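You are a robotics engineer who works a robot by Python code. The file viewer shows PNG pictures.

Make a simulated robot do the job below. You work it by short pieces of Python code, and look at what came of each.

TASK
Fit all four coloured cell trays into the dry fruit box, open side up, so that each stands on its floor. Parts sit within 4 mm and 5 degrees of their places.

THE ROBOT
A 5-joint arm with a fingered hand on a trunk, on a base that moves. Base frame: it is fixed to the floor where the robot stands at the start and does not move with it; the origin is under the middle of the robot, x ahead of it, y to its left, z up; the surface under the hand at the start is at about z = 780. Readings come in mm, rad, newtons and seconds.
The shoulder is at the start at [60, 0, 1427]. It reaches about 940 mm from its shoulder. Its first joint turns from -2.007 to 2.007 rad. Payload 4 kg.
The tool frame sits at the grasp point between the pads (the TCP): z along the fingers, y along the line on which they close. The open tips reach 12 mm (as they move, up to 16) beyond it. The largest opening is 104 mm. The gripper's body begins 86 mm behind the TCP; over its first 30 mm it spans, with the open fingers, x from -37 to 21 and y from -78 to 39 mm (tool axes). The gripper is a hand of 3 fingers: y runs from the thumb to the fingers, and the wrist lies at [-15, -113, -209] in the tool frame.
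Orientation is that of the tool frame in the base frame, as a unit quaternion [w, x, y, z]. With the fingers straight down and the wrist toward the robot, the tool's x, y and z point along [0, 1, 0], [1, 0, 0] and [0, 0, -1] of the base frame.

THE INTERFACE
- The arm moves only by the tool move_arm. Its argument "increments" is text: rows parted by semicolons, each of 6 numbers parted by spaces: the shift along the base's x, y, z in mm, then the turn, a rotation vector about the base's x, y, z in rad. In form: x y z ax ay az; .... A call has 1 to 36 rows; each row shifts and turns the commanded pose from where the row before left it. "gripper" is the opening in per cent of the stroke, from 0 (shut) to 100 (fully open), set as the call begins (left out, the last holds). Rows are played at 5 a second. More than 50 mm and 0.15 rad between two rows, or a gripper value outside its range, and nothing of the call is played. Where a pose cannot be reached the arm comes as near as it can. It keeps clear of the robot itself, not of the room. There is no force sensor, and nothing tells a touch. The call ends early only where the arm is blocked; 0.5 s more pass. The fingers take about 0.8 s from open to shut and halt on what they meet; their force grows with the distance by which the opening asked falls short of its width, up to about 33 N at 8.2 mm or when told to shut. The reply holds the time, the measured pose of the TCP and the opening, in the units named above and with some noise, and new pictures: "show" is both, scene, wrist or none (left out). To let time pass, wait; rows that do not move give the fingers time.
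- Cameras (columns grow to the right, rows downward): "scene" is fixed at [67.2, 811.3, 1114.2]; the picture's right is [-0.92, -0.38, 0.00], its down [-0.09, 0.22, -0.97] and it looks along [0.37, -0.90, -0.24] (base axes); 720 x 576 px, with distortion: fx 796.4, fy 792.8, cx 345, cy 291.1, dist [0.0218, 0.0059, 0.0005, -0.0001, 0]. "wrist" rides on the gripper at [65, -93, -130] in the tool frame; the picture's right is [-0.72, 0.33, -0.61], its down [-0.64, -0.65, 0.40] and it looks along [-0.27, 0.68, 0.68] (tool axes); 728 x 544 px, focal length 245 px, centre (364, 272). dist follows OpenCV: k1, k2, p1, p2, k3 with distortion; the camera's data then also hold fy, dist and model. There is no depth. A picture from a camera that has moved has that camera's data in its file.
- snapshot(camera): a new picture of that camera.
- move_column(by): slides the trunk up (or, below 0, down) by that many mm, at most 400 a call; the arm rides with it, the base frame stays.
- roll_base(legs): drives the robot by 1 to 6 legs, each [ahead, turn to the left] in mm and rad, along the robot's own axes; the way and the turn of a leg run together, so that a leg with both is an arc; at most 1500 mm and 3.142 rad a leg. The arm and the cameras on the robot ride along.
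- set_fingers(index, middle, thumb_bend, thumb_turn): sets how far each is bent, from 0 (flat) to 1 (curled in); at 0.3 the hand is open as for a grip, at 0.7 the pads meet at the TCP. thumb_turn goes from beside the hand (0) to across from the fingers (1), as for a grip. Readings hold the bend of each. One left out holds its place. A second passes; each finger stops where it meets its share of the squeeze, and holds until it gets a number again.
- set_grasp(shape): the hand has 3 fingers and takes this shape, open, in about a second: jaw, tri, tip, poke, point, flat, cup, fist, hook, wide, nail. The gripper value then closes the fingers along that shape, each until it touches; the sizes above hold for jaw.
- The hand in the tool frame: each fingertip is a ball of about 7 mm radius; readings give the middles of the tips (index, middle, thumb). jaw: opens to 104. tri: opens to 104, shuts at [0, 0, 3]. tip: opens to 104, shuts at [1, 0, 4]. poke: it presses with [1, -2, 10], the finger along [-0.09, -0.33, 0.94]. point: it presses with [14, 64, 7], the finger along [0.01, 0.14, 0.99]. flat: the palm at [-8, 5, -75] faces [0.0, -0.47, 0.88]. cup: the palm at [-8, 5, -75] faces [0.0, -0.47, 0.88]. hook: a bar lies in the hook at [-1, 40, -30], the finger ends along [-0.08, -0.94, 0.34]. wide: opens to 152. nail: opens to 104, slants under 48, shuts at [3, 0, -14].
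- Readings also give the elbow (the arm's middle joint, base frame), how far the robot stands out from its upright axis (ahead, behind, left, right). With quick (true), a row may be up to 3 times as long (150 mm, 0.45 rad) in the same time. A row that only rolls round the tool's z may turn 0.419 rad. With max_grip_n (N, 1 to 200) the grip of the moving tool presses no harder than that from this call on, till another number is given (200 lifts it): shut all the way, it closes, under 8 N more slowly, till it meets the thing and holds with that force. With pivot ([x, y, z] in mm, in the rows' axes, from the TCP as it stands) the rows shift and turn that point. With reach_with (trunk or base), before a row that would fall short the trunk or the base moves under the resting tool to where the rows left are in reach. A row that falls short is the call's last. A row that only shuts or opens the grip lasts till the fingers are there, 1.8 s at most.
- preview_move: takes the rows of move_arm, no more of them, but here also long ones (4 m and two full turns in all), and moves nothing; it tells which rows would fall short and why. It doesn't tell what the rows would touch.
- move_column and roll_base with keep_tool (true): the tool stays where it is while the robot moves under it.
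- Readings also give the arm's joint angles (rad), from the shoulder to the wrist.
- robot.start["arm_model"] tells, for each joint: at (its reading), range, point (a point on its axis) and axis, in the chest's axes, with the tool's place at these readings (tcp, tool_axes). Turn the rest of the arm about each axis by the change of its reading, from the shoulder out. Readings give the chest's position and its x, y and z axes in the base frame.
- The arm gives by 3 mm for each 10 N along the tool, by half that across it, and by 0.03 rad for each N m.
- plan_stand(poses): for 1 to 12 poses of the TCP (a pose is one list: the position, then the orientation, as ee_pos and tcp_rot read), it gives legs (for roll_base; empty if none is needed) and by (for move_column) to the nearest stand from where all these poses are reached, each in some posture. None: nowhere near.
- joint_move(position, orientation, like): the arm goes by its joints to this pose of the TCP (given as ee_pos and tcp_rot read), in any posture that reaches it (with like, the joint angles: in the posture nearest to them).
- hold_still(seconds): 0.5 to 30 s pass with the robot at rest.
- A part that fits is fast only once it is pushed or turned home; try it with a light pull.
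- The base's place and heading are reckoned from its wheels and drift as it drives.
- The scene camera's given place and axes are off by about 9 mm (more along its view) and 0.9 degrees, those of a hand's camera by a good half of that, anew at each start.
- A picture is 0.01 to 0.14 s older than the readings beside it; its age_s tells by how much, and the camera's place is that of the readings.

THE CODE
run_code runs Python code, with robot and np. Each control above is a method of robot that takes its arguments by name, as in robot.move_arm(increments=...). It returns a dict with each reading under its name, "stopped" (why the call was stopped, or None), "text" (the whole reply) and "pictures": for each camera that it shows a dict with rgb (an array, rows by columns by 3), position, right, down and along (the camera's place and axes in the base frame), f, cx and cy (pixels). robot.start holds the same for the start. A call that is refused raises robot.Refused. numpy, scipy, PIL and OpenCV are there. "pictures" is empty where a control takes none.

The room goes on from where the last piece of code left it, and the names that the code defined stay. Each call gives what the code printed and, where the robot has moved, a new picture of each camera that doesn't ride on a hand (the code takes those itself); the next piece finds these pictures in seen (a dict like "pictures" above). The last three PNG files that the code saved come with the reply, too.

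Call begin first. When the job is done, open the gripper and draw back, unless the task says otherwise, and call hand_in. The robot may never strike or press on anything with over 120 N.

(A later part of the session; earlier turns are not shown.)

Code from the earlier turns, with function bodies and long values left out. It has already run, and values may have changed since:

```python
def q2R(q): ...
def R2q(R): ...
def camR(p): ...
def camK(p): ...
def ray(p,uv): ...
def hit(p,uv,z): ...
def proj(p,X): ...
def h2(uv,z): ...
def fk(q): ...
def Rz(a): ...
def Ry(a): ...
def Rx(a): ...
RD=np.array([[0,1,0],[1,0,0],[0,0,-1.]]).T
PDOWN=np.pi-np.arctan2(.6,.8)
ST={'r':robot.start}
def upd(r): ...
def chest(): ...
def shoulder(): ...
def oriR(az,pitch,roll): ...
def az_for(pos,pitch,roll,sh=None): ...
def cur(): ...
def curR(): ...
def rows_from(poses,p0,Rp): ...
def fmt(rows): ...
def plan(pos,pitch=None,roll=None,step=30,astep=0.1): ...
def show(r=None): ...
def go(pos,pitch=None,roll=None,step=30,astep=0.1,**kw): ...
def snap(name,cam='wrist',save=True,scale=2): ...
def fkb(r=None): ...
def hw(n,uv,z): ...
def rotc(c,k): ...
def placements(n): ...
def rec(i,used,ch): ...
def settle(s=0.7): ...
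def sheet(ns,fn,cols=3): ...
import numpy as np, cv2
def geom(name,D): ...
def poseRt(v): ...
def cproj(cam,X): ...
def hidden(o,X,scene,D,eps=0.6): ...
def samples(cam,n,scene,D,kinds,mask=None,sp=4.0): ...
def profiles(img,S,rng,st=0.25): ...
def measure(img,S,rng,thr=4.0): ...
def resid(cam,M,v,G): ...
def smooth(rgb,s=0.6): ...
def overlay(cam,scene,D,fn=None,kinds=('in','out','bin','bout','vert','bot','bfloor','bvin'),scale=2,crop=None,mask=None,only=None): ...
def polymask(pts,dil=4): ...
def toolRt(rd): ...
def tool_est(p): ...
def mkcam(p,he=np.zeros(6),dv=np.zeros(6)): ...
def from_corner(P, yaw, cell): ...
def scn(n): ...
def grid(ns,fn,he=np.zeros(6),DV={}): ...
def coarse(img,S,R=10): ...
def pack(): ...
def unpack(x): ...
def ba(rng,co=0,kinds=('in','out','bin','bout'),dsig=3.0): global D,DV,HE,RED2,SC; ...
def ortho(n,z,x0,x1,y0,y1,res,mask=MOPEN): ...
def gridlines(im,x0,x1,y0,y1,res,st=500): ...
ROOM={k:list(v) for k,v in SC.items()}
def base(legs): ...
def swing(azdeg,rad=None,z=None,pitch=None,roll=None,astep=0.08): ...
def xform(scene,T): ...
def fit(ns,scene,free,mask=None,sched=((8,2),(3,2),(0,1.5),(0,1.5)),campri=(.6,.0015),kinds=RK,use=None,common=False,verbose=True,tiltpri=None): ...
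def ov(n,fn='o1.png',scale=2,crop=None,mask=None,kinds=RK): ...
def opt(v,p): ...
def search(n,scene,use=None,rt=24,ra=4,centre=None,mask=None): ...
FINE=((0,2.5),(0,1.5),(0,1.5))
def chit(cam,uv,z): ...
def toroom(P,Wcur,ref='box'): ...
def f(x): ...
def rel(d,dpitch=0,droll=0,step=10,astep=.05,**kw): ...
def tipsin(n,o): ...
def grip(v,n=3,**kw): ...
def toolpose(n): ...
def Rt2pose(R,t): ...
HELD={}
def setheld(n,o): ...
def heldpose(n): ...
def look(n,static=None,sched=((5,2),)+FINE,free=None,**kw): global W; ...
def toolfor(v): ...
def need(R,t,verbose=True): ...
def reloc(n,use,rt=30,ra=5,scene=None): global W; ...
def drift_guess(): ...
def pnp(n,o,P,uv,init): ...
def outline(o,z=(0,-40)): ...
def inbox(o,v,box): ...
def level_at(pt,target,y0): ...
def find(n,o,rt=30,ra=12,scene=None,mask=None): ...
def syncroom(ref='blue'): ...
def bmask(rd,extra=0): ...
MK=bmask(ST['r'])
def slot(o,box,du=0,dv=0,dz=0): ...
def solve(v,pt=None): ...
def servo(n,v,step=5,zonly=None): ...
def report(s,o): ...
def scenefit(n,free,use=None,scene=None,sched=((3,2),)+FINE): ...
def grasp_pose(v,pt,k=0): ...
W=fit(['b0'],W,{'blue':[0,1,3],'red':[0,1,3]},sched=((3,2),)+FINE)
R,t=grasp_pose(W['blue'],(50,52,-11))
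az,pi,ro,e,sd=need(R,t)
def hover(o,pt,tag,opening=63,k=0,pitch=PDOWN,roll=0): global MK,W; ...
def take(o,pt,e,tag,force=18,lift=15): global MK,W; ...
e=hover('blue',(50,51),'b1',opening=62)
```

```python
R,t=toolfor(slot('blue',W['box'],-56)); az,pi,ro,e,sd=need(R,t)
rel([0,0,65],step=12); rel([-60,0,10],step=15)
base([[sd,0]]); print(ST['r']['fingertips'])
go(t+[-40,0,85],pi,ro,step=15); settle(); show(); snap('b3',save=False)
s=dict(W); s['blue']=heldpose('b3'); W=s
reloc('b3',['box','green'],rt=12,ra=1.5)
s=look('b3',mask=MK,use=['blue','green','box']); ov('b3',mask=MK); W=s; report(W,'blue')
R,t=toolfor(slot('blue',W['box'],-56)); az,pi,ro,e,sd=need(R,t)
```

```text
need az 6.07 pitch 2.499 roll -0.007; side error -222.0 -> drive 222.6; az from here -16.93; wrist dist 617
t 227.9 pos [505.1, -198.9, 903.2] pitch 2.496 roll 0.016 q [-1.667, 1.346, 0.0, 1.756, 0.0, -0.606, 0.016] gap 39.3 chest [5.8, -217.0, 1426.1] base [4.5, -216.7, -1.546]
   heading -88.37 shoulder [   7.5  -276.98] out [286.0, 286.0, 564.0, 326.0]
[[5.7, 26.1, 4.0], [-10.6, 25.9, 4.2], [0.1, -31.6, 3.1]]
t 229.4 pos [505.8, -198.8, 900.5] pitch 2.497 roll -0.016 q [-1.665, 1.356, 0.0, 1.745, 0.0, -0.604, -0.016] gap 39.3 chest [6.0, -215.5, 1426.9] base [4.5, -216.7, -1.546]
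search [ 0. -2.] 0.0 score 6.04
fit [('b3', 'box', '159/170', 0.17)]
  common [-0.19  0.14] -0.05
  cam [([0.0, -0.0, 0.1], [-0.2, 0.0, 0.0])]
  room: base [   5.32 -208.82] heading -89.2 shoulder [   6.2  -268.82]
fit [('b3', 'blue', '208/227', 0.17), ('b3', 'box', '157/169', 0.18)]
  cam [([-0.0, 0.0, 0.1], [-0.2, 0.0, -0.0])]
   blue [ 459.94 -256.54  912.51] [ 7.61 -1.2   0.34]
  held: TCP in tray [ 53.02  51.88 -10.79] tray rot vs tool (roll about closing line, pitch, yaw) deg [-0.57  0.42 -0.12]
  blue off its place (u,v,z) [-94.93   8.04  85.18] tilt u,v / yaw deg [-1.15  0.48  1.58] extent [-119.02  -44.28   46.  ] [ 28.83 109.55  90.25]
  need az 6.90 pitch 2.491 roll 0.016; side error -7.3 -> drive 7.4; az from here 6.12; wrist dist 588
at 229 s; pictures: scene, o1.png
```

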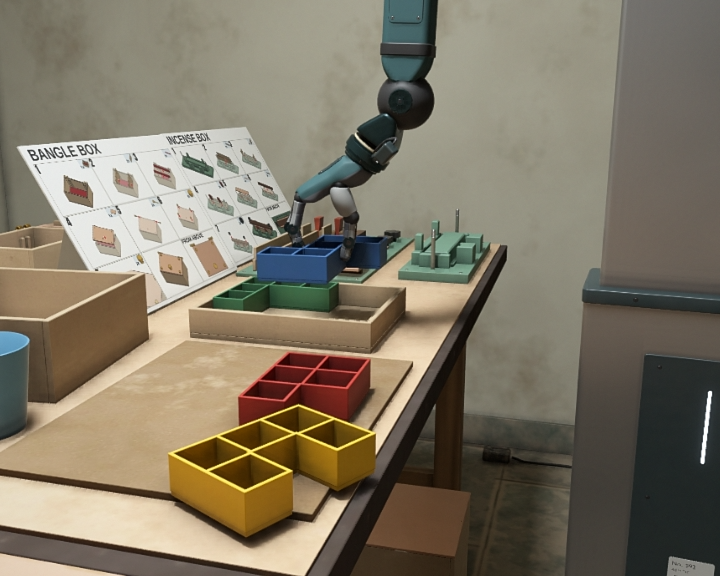

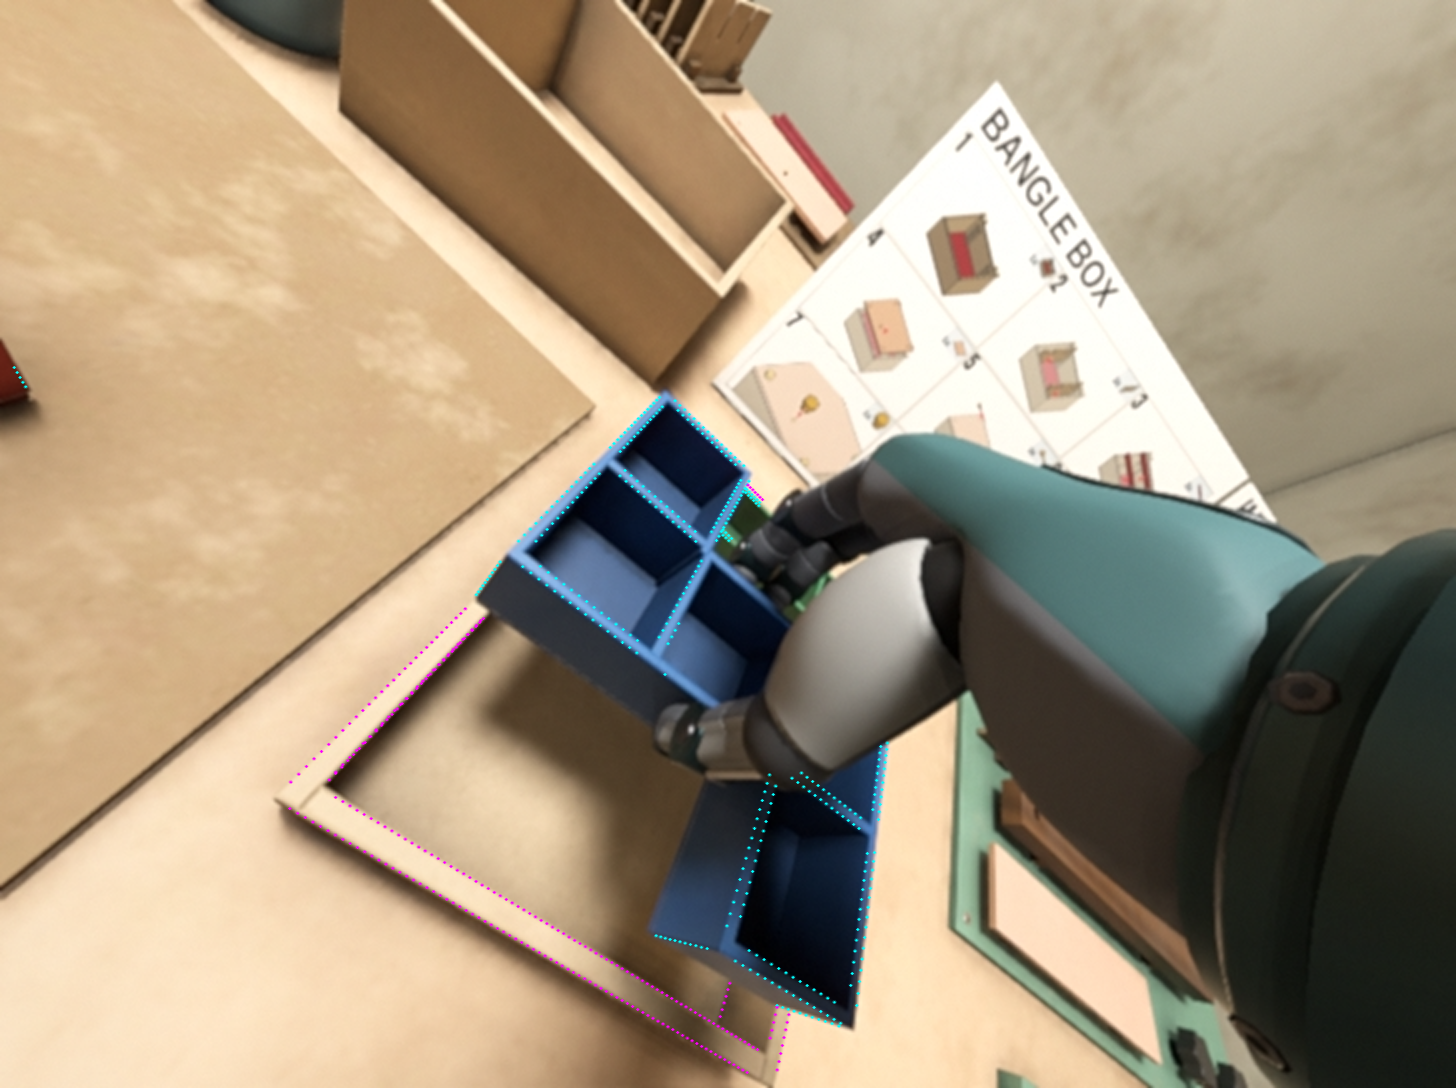

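```python
base([[7.4,0]])
R,t=toolfor(slot('blue',W['box'],-56)); need(R,t)
x=solve(slot('blue',W['box'],-58,0,60)); go(x[:3],x[3],x[4],step=10); settle(); snap('b4',save=False)
s=dict(W); s['blue']=heldpose('b4'); W=s; reloc('b4',['box','green'],rt=6,ra=1)
s=look('b4',mask=MK,use=['blue','green','box']); W=s; report(W,'blue')
servo('b4',slot('blue',W['box'],-58,0,45)); s=look('b5',mask=MK,use=['blue','green','box']); W=s; report(W,'blue'); ov('b5',mask=MK,scale=3,crop=(50,120,500,544))
print(inbox('green',W['green'],W['box'])[::2,:2].round(1).tolist())
```

```text
t 230.0 pos [504.7, -208.1, 901.3] pitch 2.497 roll -0.016 q [-1.665, 1.356, 0.0, 1.745, 0.0, -0.604, -0.016] gap 39.3 chest [5.9, -223.8, 1427.4] base [3.7, -220.8, -1.542]
   heading -88.38 shoulder [   7.59 -283.78] out [286.0, 286.0, 565.0, 326.0]
  need az 6.90 pitch 2.491 roll 0.016; side error 0.9 -> drive -0.9; az from here 6.99; wrist dist 589
  solve: tcp [ 543.25 -202.3   875.11] pitch 2.491 roll 0.018 tilt left [0.07 0.01]
search [ 2.87 -0.54] -0.6 score 5.64
fit [('b4', 'box', '147/180', 0.32)]
  common [-0.52  0.13] 0.18
  cam [([-0.0, 0.0, 0.0], [-0.2, 0.2, 0.0])]
  room: base [   4.08 -218.97] heading -88.7 shoulder [   5.41 -278.95]
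fit [('b4', 'blue', '203/227', 0.18), ('b4', 'box', '156/190', 0.37)]
  cam [([0.0, 0.1, 0.1], [-0.2, 0.2, 0.4])]
   blue [ 497.47 -257.38  884.39] [ 6.18 -0.12  0.1 ]
  held: TCP in tray [ 53.01  51.89 -10.77] tray rot vs tool (roll about closing line, pitch, yaw) deg [-0.63  0.44 -0.16]
  blue off its place (u,v,z) [-57.21   2.84  58.31] tilt u,v / yaw deg [-0.11  0.11  0.58] extent [-81.52 -47.48  20.97] [ 67.03 103.08  61.52]
  solve: tcp [ 544.09 -203.02  860.13] pitch 2.490 roll 0.021 tilt left [0.11 0.01]
  servo [ -0.47  -2.91 -13.3 ] dpitch -0.0019 droll 0.0062
fit [('b5', 'blue', '203/227', 0.16), ('b5', 'box', '181/220', 0.22)]
  cam [([0.0, 0.5, 0.1], [0.1, 0.2, -0.9])]
   blue [ 495.68 -259.72  870.43] [ 5.19  0.31 -0.33]
  held: TCP in tray [ 53.12  52.15 -10.77] tray rot vs tool (roll about closing line, pitch, yaw) deg [-0.61  0.24 -0.38]
  blue off its place (u,v,z) [-58.35  -0.18  45.09] tilt u,v / yaw deg [ 0.27 -0.36 -0.42] extent [-83.39 -49.86   7.2 ] [66.93 99.68 48.85]
[[-25.4, -99.3], [-24.9, -50.3], [23.6, -99.8], [24.1, -50.8], [24.6, -99.8], [25.1, -50.8], [73.6, -100.3], [74.1, -51.3], [74.6, -100.4], [75.1, -51.4], [123.6, -100.9], [124.1, -51.9], [75.1, -50.4], [75.6, -1.4], [124.1, -50.9], [124.6, -1.9], [75.6, -0.4], [76.1, 48.6], [124.6, -0.9], [125.1, 48.1]]
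at 234 s; pictures: scene, o1.png
```

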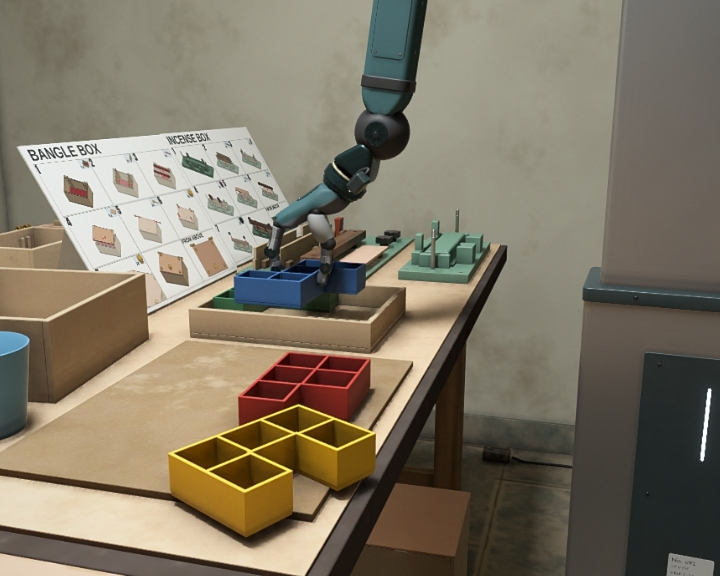

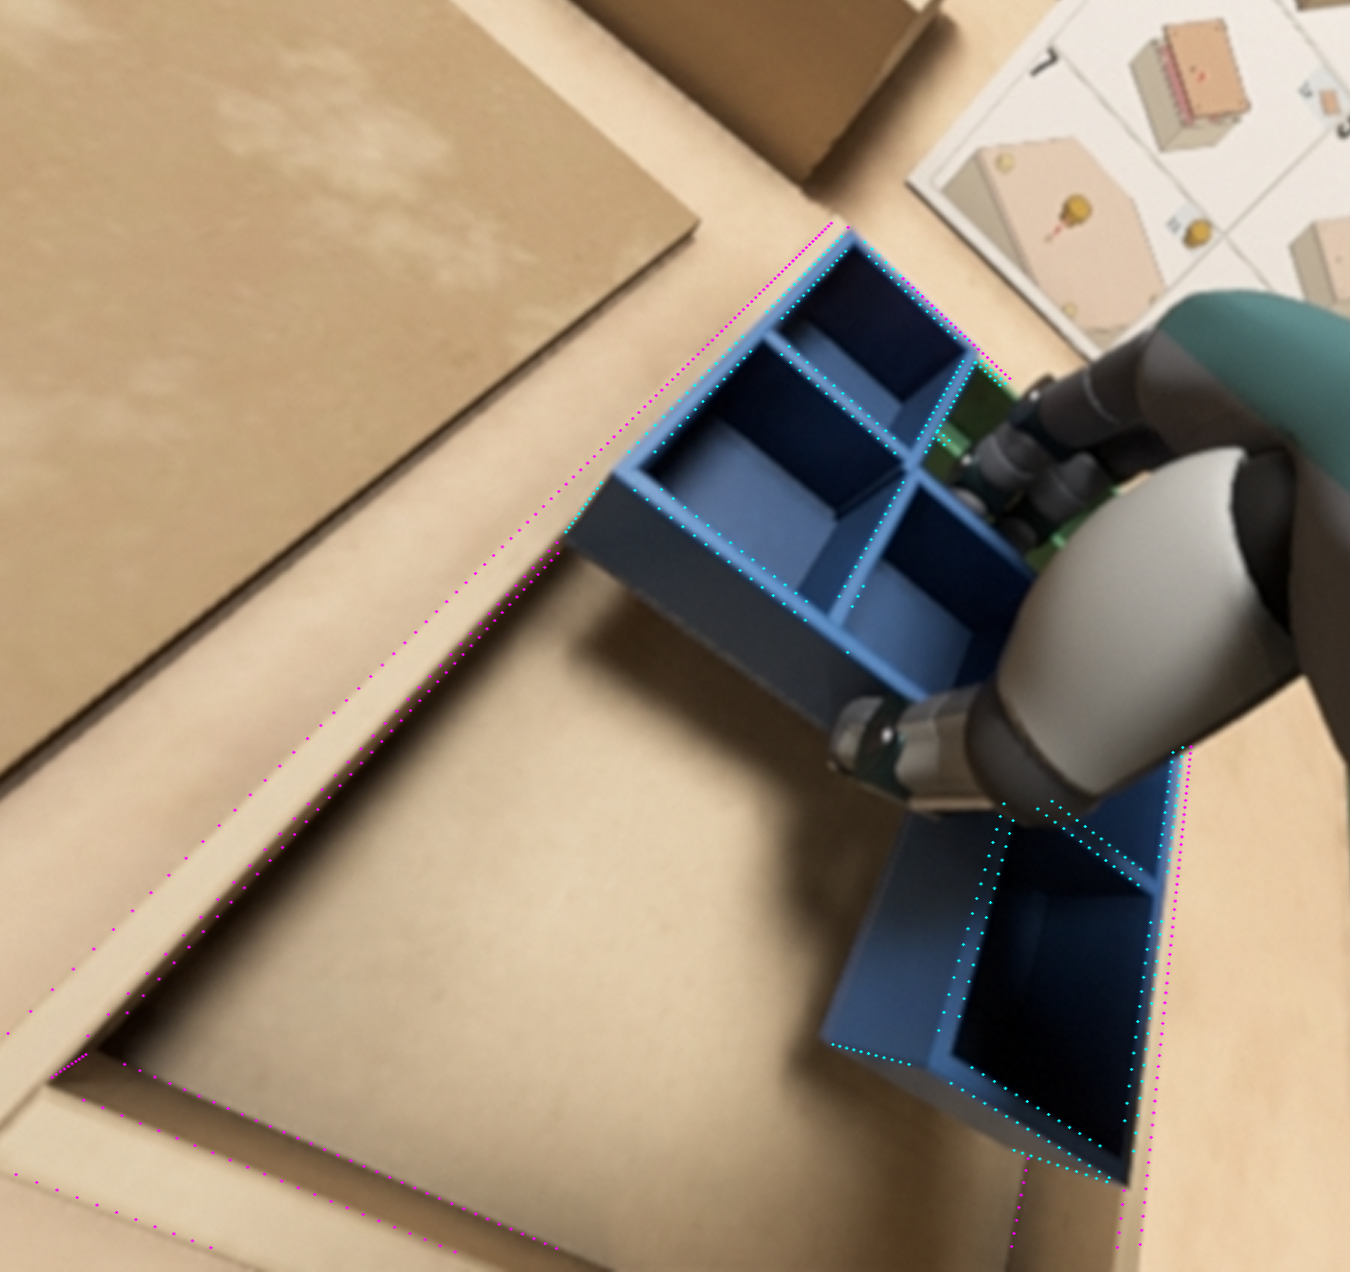

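```python
def stage(n,o,d,use,step=2,free=None):
    global W
    rel(poseRt(W['box'])[0]@np.array(d,float),step=step); settle()
    W=look(n,mask=MK,use=use,free=free,sched=((3,2),)+FINE); print('  tips',ST['r']['fingertips']); return report(W,o)
U=['blue','green','box']
d,e=stage('b6','blue',(0,.3,-7),U)
d,e=stage('b7','blue',(0,0.1-d[1],-7),U)
ov('b7',mask=MK,scale=3,crop=(50,120,500,544))
```

```text
fit [('b6', 'blue', '213/227', 0.2), ('b6', 'green', '31/40', 0.72), ('b6', 'box', '214/246', 0.3)]
  cam [([-0.2, -0.3, -0.3], [-0.5, 0.5, -1.0])]
   blue [ 495.79 -259.81  863.89] [ 5.27  0.31 -0.35]
  held: TCP in tray [ 53.22  52.06 -10.97] tray rot vs tool (roll about closing line, pitch, yaw) deg [-0.55  0.23 -0.31]
  tips [[5.2, 26.2, 4.0], [-10.6, 25.9, 4.2], [0.1, -31.6, 3.1]]
  blue off its place (u,v,z) [-58.32  -0.21  38.56] tilt u,v / yaw deg [ 0.28 -0.37 -0.33] extent [-83.25 -49.85   0.65] [66.87 99.63 42.34]
fit [('b7', 'blue', '211/227', 0.19), ('b7', 'green', '50/58', 0.59), ('b7', 'box', '207/241', 0.28)]
  cam [([0.3, -0.1, 0.3], [-0.4, 0.0, -1.7])]
   blue [ 496.65 -259.73  856.8 ] [ 5.89  0.35 -0.63]
  held: TCP in tray [ 53.37  52.21 -10.89] tray rot vs tool (roll about closing line, pitch, yaw) deg [-0.59 -0.02  0.38]
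  tips [[5.8, 25.8, 3.3], [-10.6, 25.9, 4.2], [-0.1, -32.0, 2.9]]
  blue off its place (u,v,z) [-57.99   0.33  31.72] tilt u,v / yaw deg [ 0.28 -0.66  0.28] extent [-82.36 -49.54  -6.56] [ 66.84 100.39  35.87]
at 238 s; pictures: scene, o1.png
```

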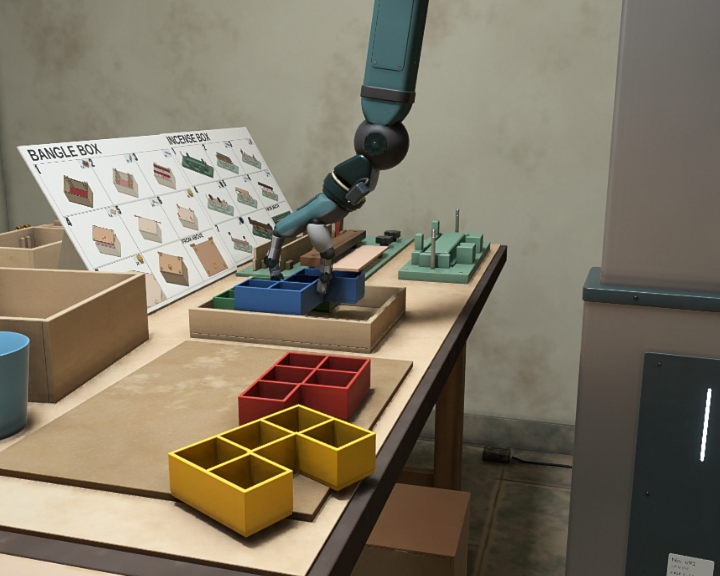

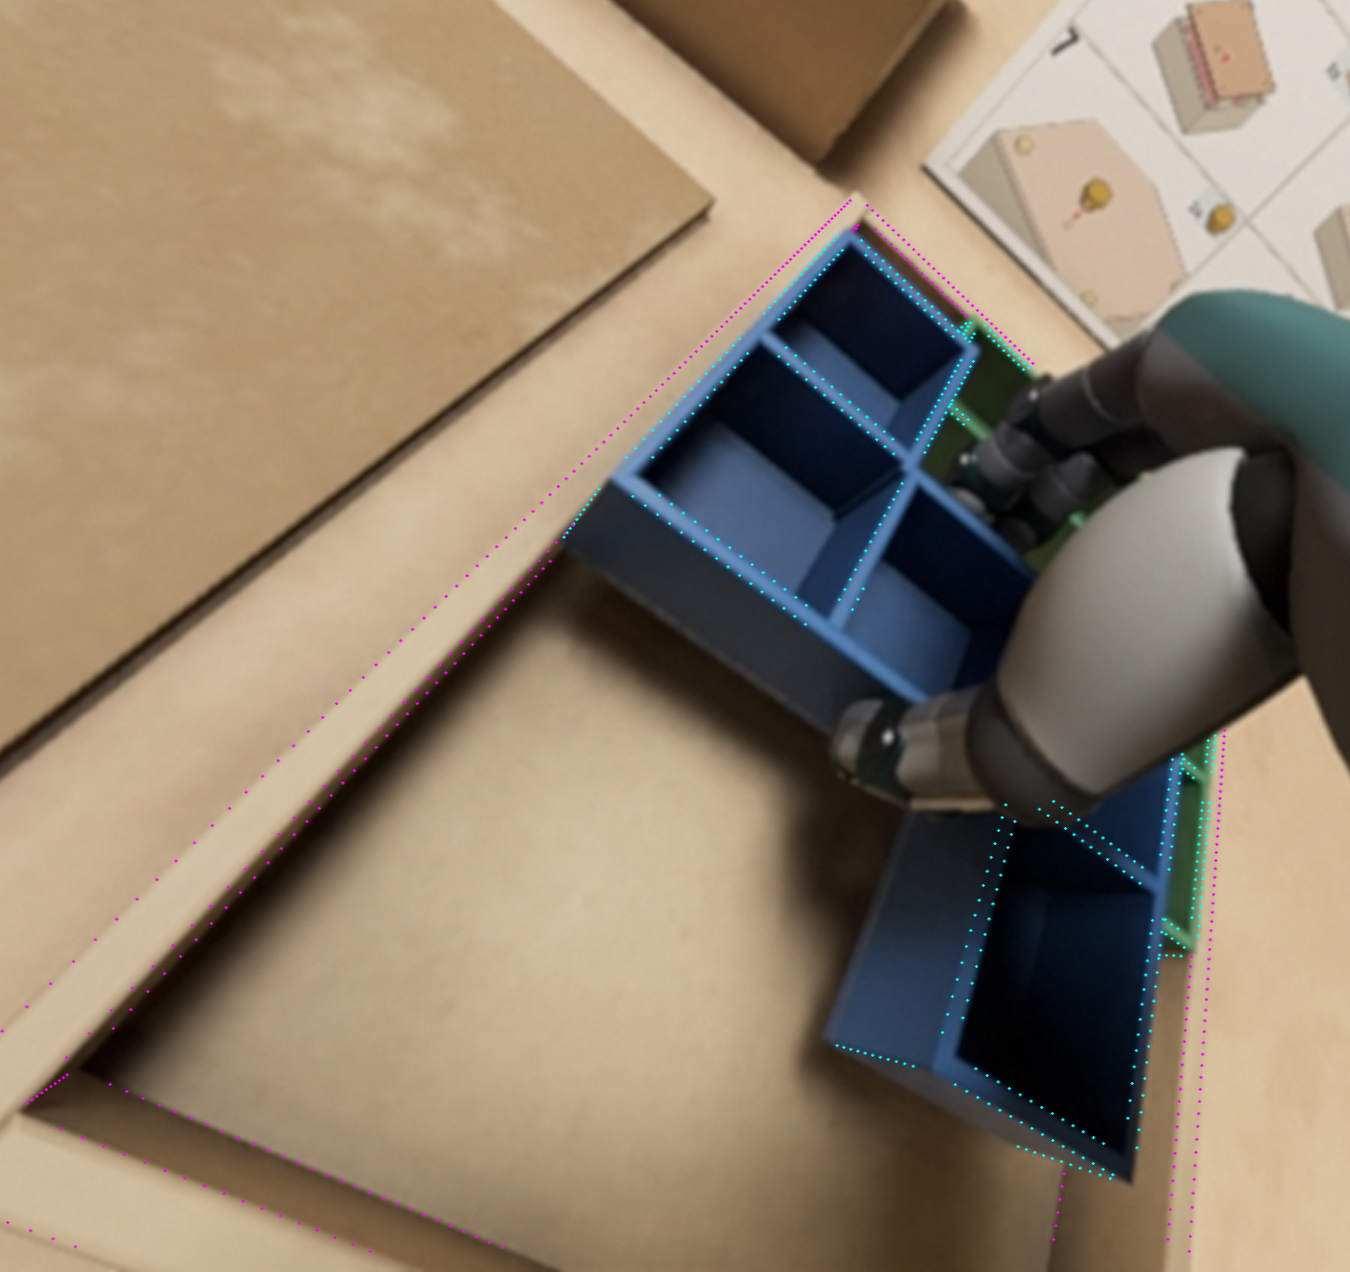

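```python
d,e=stage('b8','blue',(0,0.0-d[1],-15),U,step=3)
if abs(np.degrees(e[0]))<1.5:
    d,e=stage('b9','blue',(0,0.0-d[1],2.5-d[2]),U,step=3)
ov('b9',mask=MK,scale=3,crop=(50,120,500,544))
```

```text
fit [('b8', 'blue', '209/227', 0.18), ('b8', 'green', '84/89', 0.54), ('b8', 'box', '204/237', 0.28)]
  cam [([0.6, 0.0, 0.2], [-0.1, -0.2, -3.2])]
   blue [ 496.13 -259.49  841.86] [ 5.8   0.35 -0.62]
  held: TCP in tray [ 53.41  52.1  -11.  ] tray rot vs tool (roll about closing line, pitch, yaw) deg [-0.61 -0.03  0.29]
  tips [[5.8, 25.8, 3.3], [-10.6, 25.9, 4.2], [-0.1, -32.0, 2.9]]
  blue off its place (u,v,z) [-58.41   0.53  16.79] tilt u,v / yaw deg [ 0.29 -0.65  0.19] extent [-82.82 -49.22 -21.5 ] [ 66.46 100.48  20.95]
fit [('b9', 'blue', '203/227', 0.12), ('b9', 'green', '102/111', 0.34), ('b9', 'box', '252/282', 0.31)]
  cam [([-0.0, -0.6, -0.0], [-0.1, 0.3, -3.7])]
   blue [ 496.34 -260.5   827.41] [ 5.62  0.32 -0.46]
  held: TCP in tray [ 53.44  52.09 -10.91] tray rot vs tool (roll about closing line, pitch, yaw) deg [-0.59  0.11  0.23]
  tips [[5.8, 25.8, 3.3], [-10.6, 25.9, 4.2], [-0.1, -32.0, 2.9]]
  blue off its place (u,v,z) [-58.14  -0.65   2.18] tilt u,v / yaw deg [ 0.27 -0.49  0.01] extent [-82.63 -50.16 -35.87] [66.7  99.05  6.1 ]
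at 242 s; pictures: scene, o1.png
```

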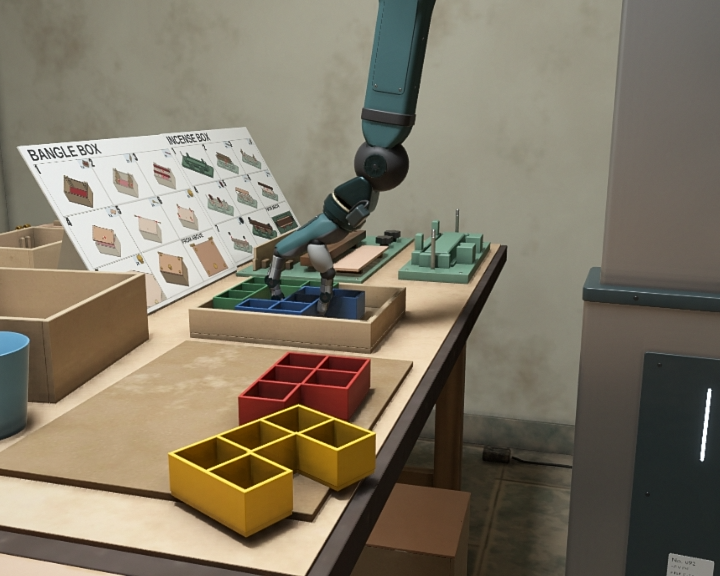

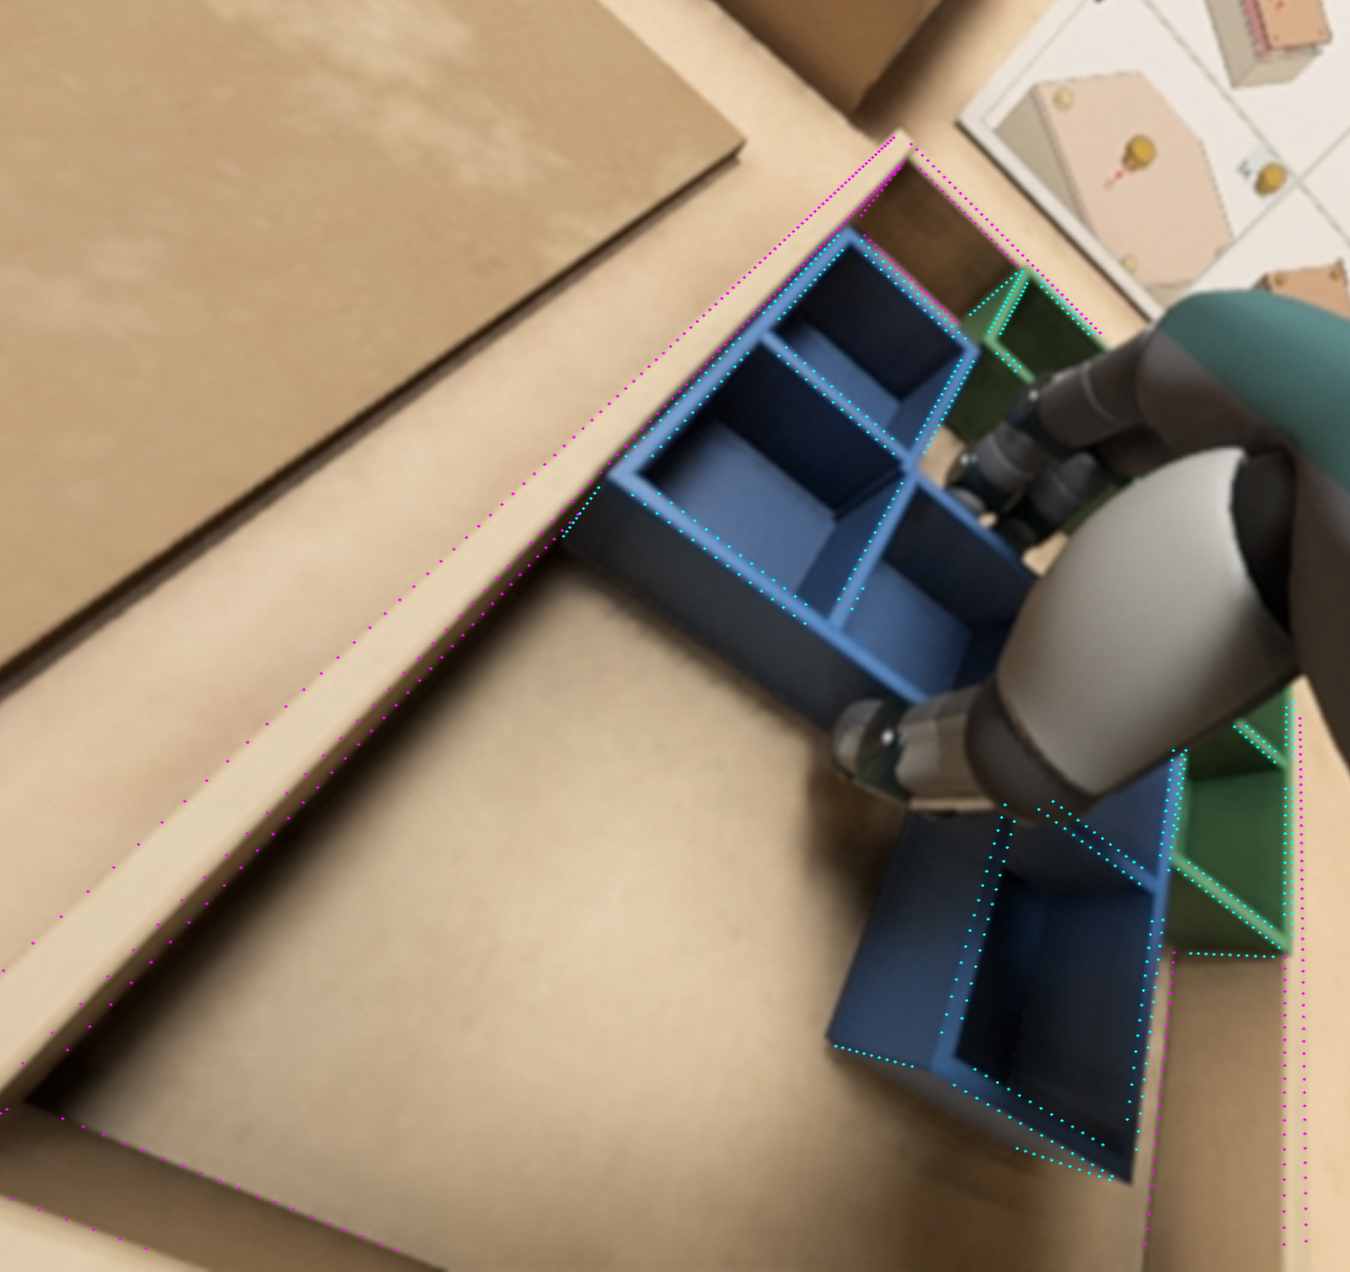

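```python
d,e=stage('b10','blue',(21,0.1-d[1],0),U,step=2.5)
d,e=stage('b11','blue',(0,0,-d[2]-0.8),U,step=1.5)
grip(48); grip(55); settle(); print(ST['r']['fingertips']); HELD['o']=None
rel([0,0,32],step=5); settle(); snap('b12',save=False); MK=bmask(ST['r'])
W['blue']=W['blue'][:4]; W['blue'][2]=825.9
W=fit(['b12'],W,{'blue':[0,1,3],'green':[0,1,3],'box':[0,1,3]},sched=((3,2),)+FINE,mask=MK,use=U); report(W,'blue'); report(W,'green'); ov('b12',mask=MK)
```

```text
fit [('b10', 'blue', '206/227', 0.19), ('b10', 'green', '116/120', 0.23), ('b10', 'box', '200/228', 0.34)]
  cam [([0.0, -0.2, -0.1], [0.5, 0.2, -3.0])]
   blue [ 516.13 -257.98  827.14] [ 5.66  0.37 -0.54]
  held: TCP in tray [ 53.41  52.14 -10.92] tray rot vs tool (roll about closing line, pitch, yaw) deg [-0.57  0.03  0.22]
  tips [[5.8, 25.8, 3.3], [-10.6, 25.9, 4.2], [-0.1, -32.0, 2.9]]
  blue off its place (u,v,z) [-38.23  -0.04   2.02] tilt u,v / yaw deg [ 0.32 -0.57  0.05] extent [-62.71 -49.61 -36.2 ] [86.64 99.74  6.12]
fit [('b11', 'blue', '210/227', 0.18), ('b11', 'green', '123/131', 0.24), ('b11', 'box', '200/229', 0.33)]
  cam [([-0.3, -0.0, -0.4], [0.4, 0.4, -3.1])]
   blue [ 515.85 -257.96  825.98] [ 5.57  0.12 -0.07]
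  held: TCP in tray [ 53.45  52.11 -10.99] tray rot vs tool (roll about closing line, pitch, yaw) deg [-0.74  0.45  0.1 ]
  tips [[5.8, 25.8, 3.3], [-10.6, 25.9, 4.2], [-0.1, -32.0, 2.9]]
  blue off its place (u,v,z) [-38.43  -0.07   0.25] tilt u,v / yaw deg [ 0.12 -0.08 -0.04] extent [-62.98 -49.59 -37.06] [86.17 99.53  3.44]
[[5.9, 35.2, 4.0], [-10.7, 34.5, 4.0], [0.2, -37.0, 2.6]]
fit [('b12', 'blue', '215/236', 0.14), ('b12', 'green', '112/126', 0.2), ('b12', 'box', '217/243', 0.25)]
  cam [([-0.0, 0.0, -0.4], [-0.1, 0.1, -0.0])]
   blue [ 517.91 -257.55  825.9 ] [5.43]
   green [ 559.01 -304.39  825.78] [5.66]
   box [ 552.33 -229.09  822.96] [6.03]
  blue off its place (u,v,z) [-36.7  -0.2   0. ] tilt u,v / yaw deg [ 0.   0.  -0.6] extent [-61.97 -49.95 -37.06] [88.57 99.55  2.94]
  green off its place (u,v,z) [-1.07 -1.04 -0.12] tilt u,v / yaw deg [ 0.    0.   -0.38] extent [ -25.92 -100.9   -37.18] [124.05  48.42   2.82]
at 252 s; pictures: scene, o1.png
```

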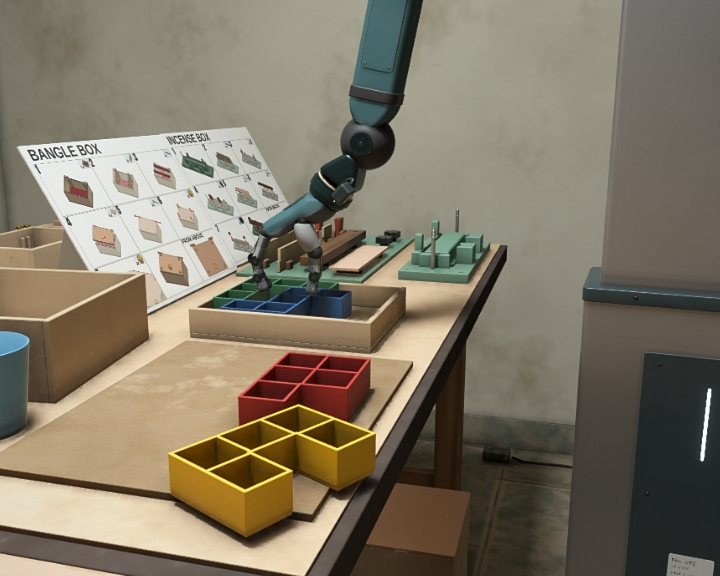

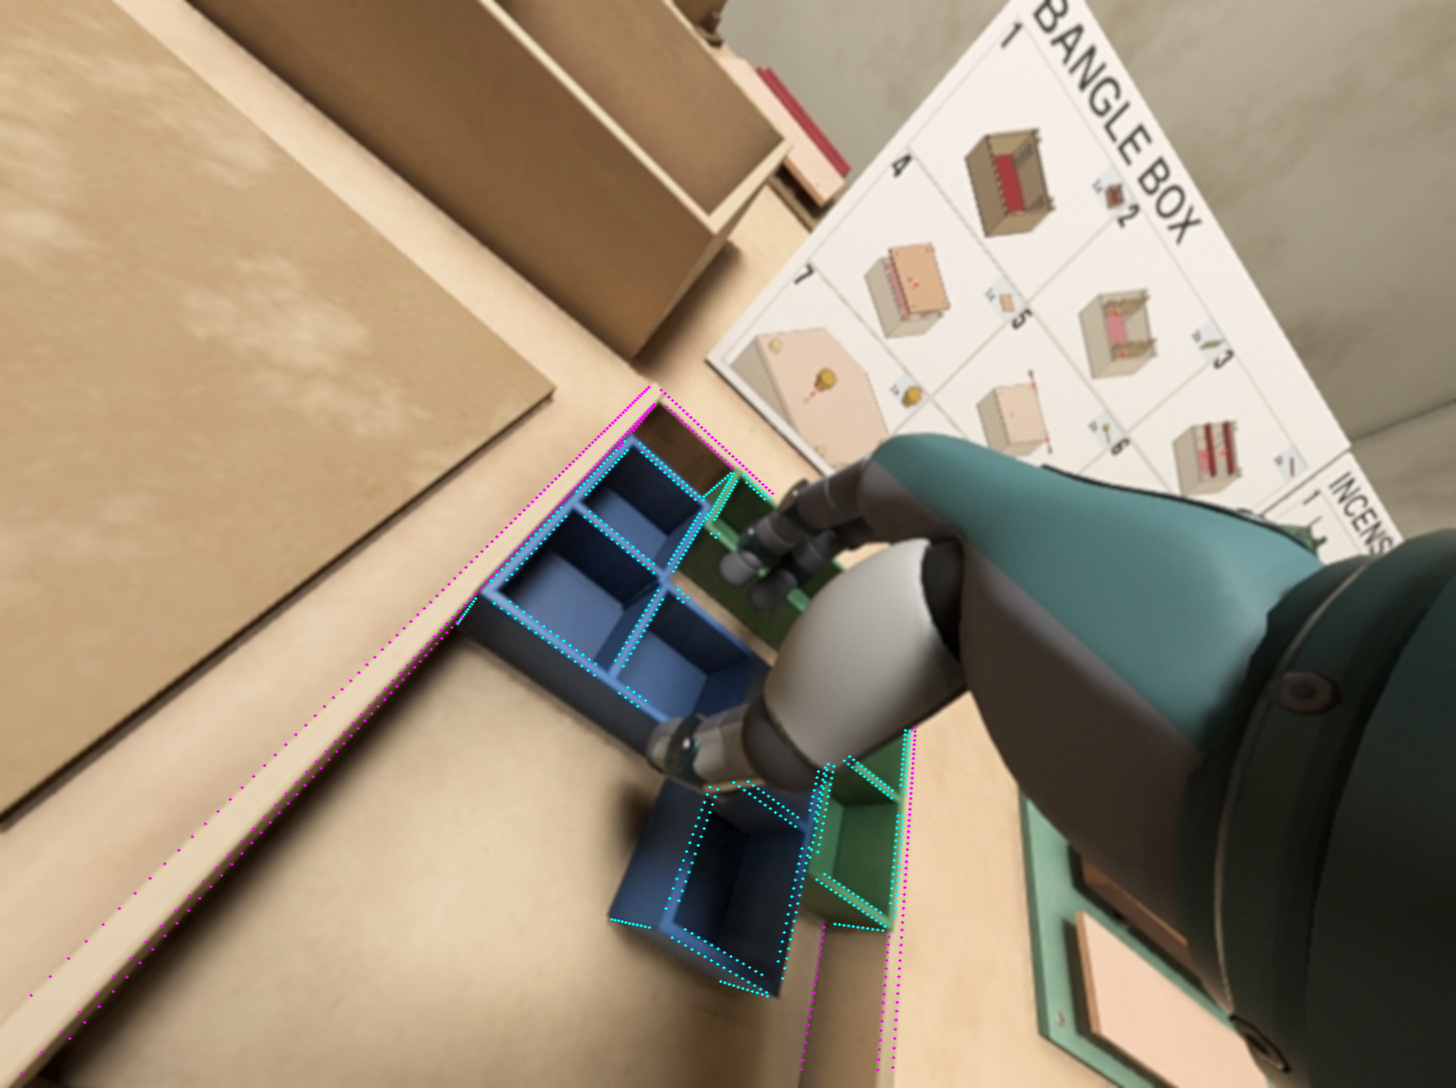

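```python
e=tipsin('b12','blue'); Rbl=poseRt(W['blue'])[0]
rel(Rbl@(np.array([29,51,22])-e),gripper=15); settle(); print(ST['r']['fingertips'])
rel([0,0,-31],step=6); settle()
def see(n,objs,guess=None,co=3,mask=None,z=False):
    global W,MK
    snap(n,save=False); MK=bmask(ST['r']) if mask is None else mask; s=dict(W)
    for o,dd in (guess or {}).items():
        p=np.array(s[o][:3])+poseRt(s['box'])[0]@np.array(dd,float); s[o]=list(p)+list(s[o][3:])
    W=fit([n],s,{o:([0,1,2,3,4,5] if z and o!='box' else [0,1,3]) for o in objs},sched=((co,2),)+FINE,mask=MK,use=objs)
    return {o:report(W,o) for o in objs if o!='box'}
r_=see('b13',U); e=tipsin('b13','blue')
rel(poseRt(W['box'])[0]@[28,0,0],step=3); settle(); r_=see('b14',U,{'blue':(24,0,0)},co=6); tipsin('b14','blue'); ov('b14',mask=MK)
```

```text
TCP in blue [51.41 52.08 20.62] tips [[86.6, 58.1, 17.1], [86.0, 41.5, 16.8], [14.4, 52.2, 17.6]] rot err deg [ 0.84 -0.58  0.18]
[[5.5, 14.9, 4.0], [-11.5, 15.2, 3.4], [0.5, -15.1, 3.3]]
fit [('b13', 'blue', '184/197', 0.18), ('b13', 'green', '106/109', 0.25), ('b13', 'box', '247/281', 0.28)]
  cam [([0.0, -0.0, 0.1], [-0.4, 0.3, -0.0])]
   blue [ 518.06 -256.88  825.9 ] [5.53]
   green [ 558.95 -303.55  825.78] [5.56]
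   box [ 551.82 -228.34  822.96] [6.03]
  blue off its place (u,v,z) [-36.14  -0.27   0.  ] tilt u,v / yaw deg [ 0.   0.  -0.5] extent [-61.28 -49.98 -37.06] [89.01 99.44  2.94]
  green off its place (u,v,z) [-0.56 -1.12 -0.12] tilt u,v / yaw deg [ 0.    0.   -0.47] extent [ -25.51 -101.07  -37.18] [124.71  48.33   2.82]
TCP in blue [29.39 51.29 -9.13] tips [[44.3, 56.9, -12.9], [44.6, 39.9, -12.5], [13.4, 51.3, -12.7]] rot err deg [ 0.84 -0.59  0.06]
fit [('b14', 'blue', '155/195', 0.43), ('b14', 'green', '125/128', 0.14), ('b14', 'box', '195/216', 0.28)]
  cam [([0.0, -0.0, 0.2], [-0.5, 0.6, 0.0])]
   blue [ 541.53 -253.93  825.9 ] [5.16]
   green [ 559.01 -304.5   825.78] [5.47]
   box [ 552.07 -229.54  822.96] [6.02]
  blue off its place (u,v,z) [-12.28   1.09   0.  ] tilt u,v / yaw deg [ 0.    0.   -0.87] extent [-37.9  -48.77 -37.06] [113.33 100.95   2.94]
  green off its place (u,v,z) [-0.67 -0.95 -0.12] tilt u,v / yaw deg [ 0.    0.   -0.55] extent [ -25.69 -100.97  -37.18] [124.74  48.49   2.82]
TCP in blue [33.15 49.12 -9.22] tips [[48.1, 54.8, -13.0], [48.3, 38.3, -12.7], [17.2, 49.1, -12.8]] rot err deg [ 0.82 -0.62  0.42]
at 259 s; pictures: scene, o1.png
```

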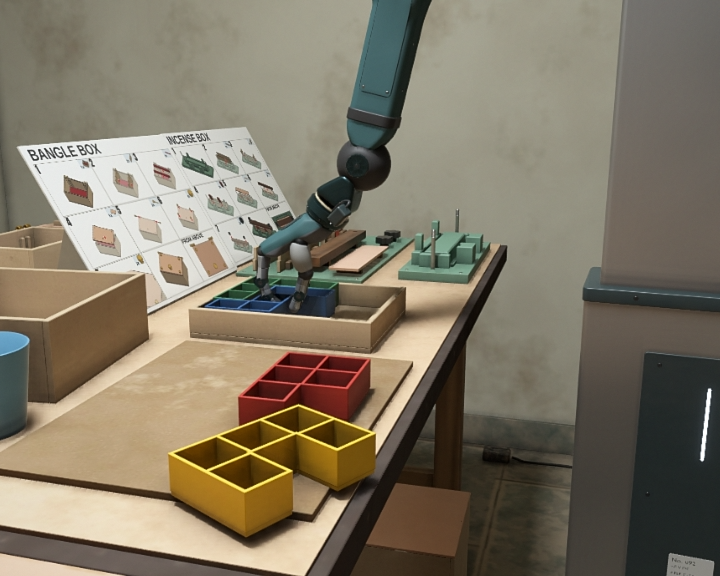

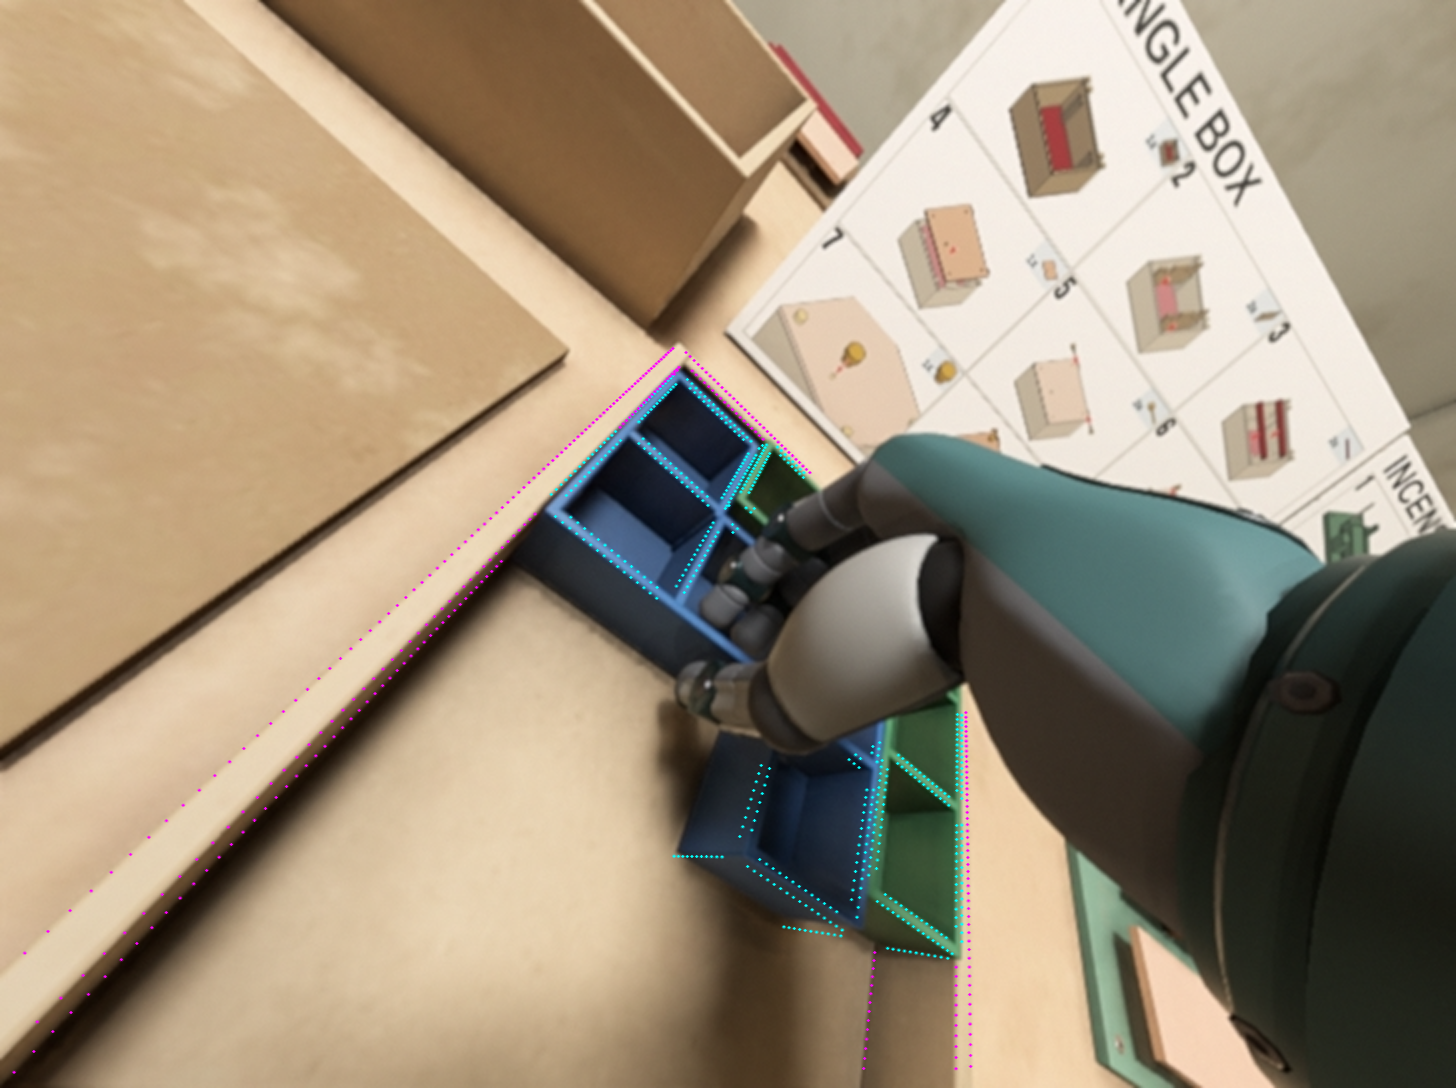

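```python
best=[]
for du in(0,2,4):
    s=dict(W); p=np.array(s['blue'][:3])+poseRt(s['box'])[0]@[du,-1.2,0]; s['blue']=list(p)+[s['box'][3]-.005]
    s=fit(['b14'],s,{'blue':[0,1,2,3,4,5]},sched=((0,3),)+FINE,mask=MK,use=U); report(s,'blue')
ov('b14',mask=MK,scale=4,crop=(230,160,520,500))
```

```text
fit [('b14', 'blue', '173/199', 0.23), ('b14', 'green', '124/127', 0.14), ('b14', 'box', '176/197', 0.23)]
  cam [([-0.1, 0.0, 0.3], [-0.2, 0.2, 0.4])]
   blue [ 540.7  -255.18  827.72] [6.19 1.12 0.9 ]
  blue off its place (u,v,z) [-14.14   0.83   2.2 ] tilt u,v / yaw deg [1.21 0.78 0.17] extent [-39.11 -48.88 -36.75] [110.28 101.39   7.04]
fit [('b14', 'blue', '188/198', 0.18), ('b14', 'green', '124/127', 0.15), ('b14', 'box', '206/227', 0.3)]
  cam [([-0.0, -0.0, 0.2], [-0.2, 0.3, -0.1])]
   blue [ 544.7  -256.43  825.72] [ 6.81  0.09 -0.17]
  blue off its place (u,v,z) [-10.84  -0.29   0.04] tilt u,v / yaw deg [ 0.07 -0.18  0.79] extent [-34.98 -50.8  -37.35] [113.43 100.28   3.31]
fit [('b14', 'blue', '171/199', 0.2), ('b14', 'green', '123/126', 0.15), ('b14', 'box', '204/225', 0.31)]
  cam [([-0.0, -0.0, 0.2], [-0.2, 0.3, -0.1])]
   blue [ 544.74 -256.4   825.75] [ 6.78  0.15 -0.03]
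  blue off its place (u,v,z) [-10.77  -0.29   0.02] tilt u,v / yaw deg [ 0.15 -0.04  0.75] extent [-34.93 -50.76 -37.3 ] [113.42 100.29   3.21]
at 259 s; pictures: o1.png
```

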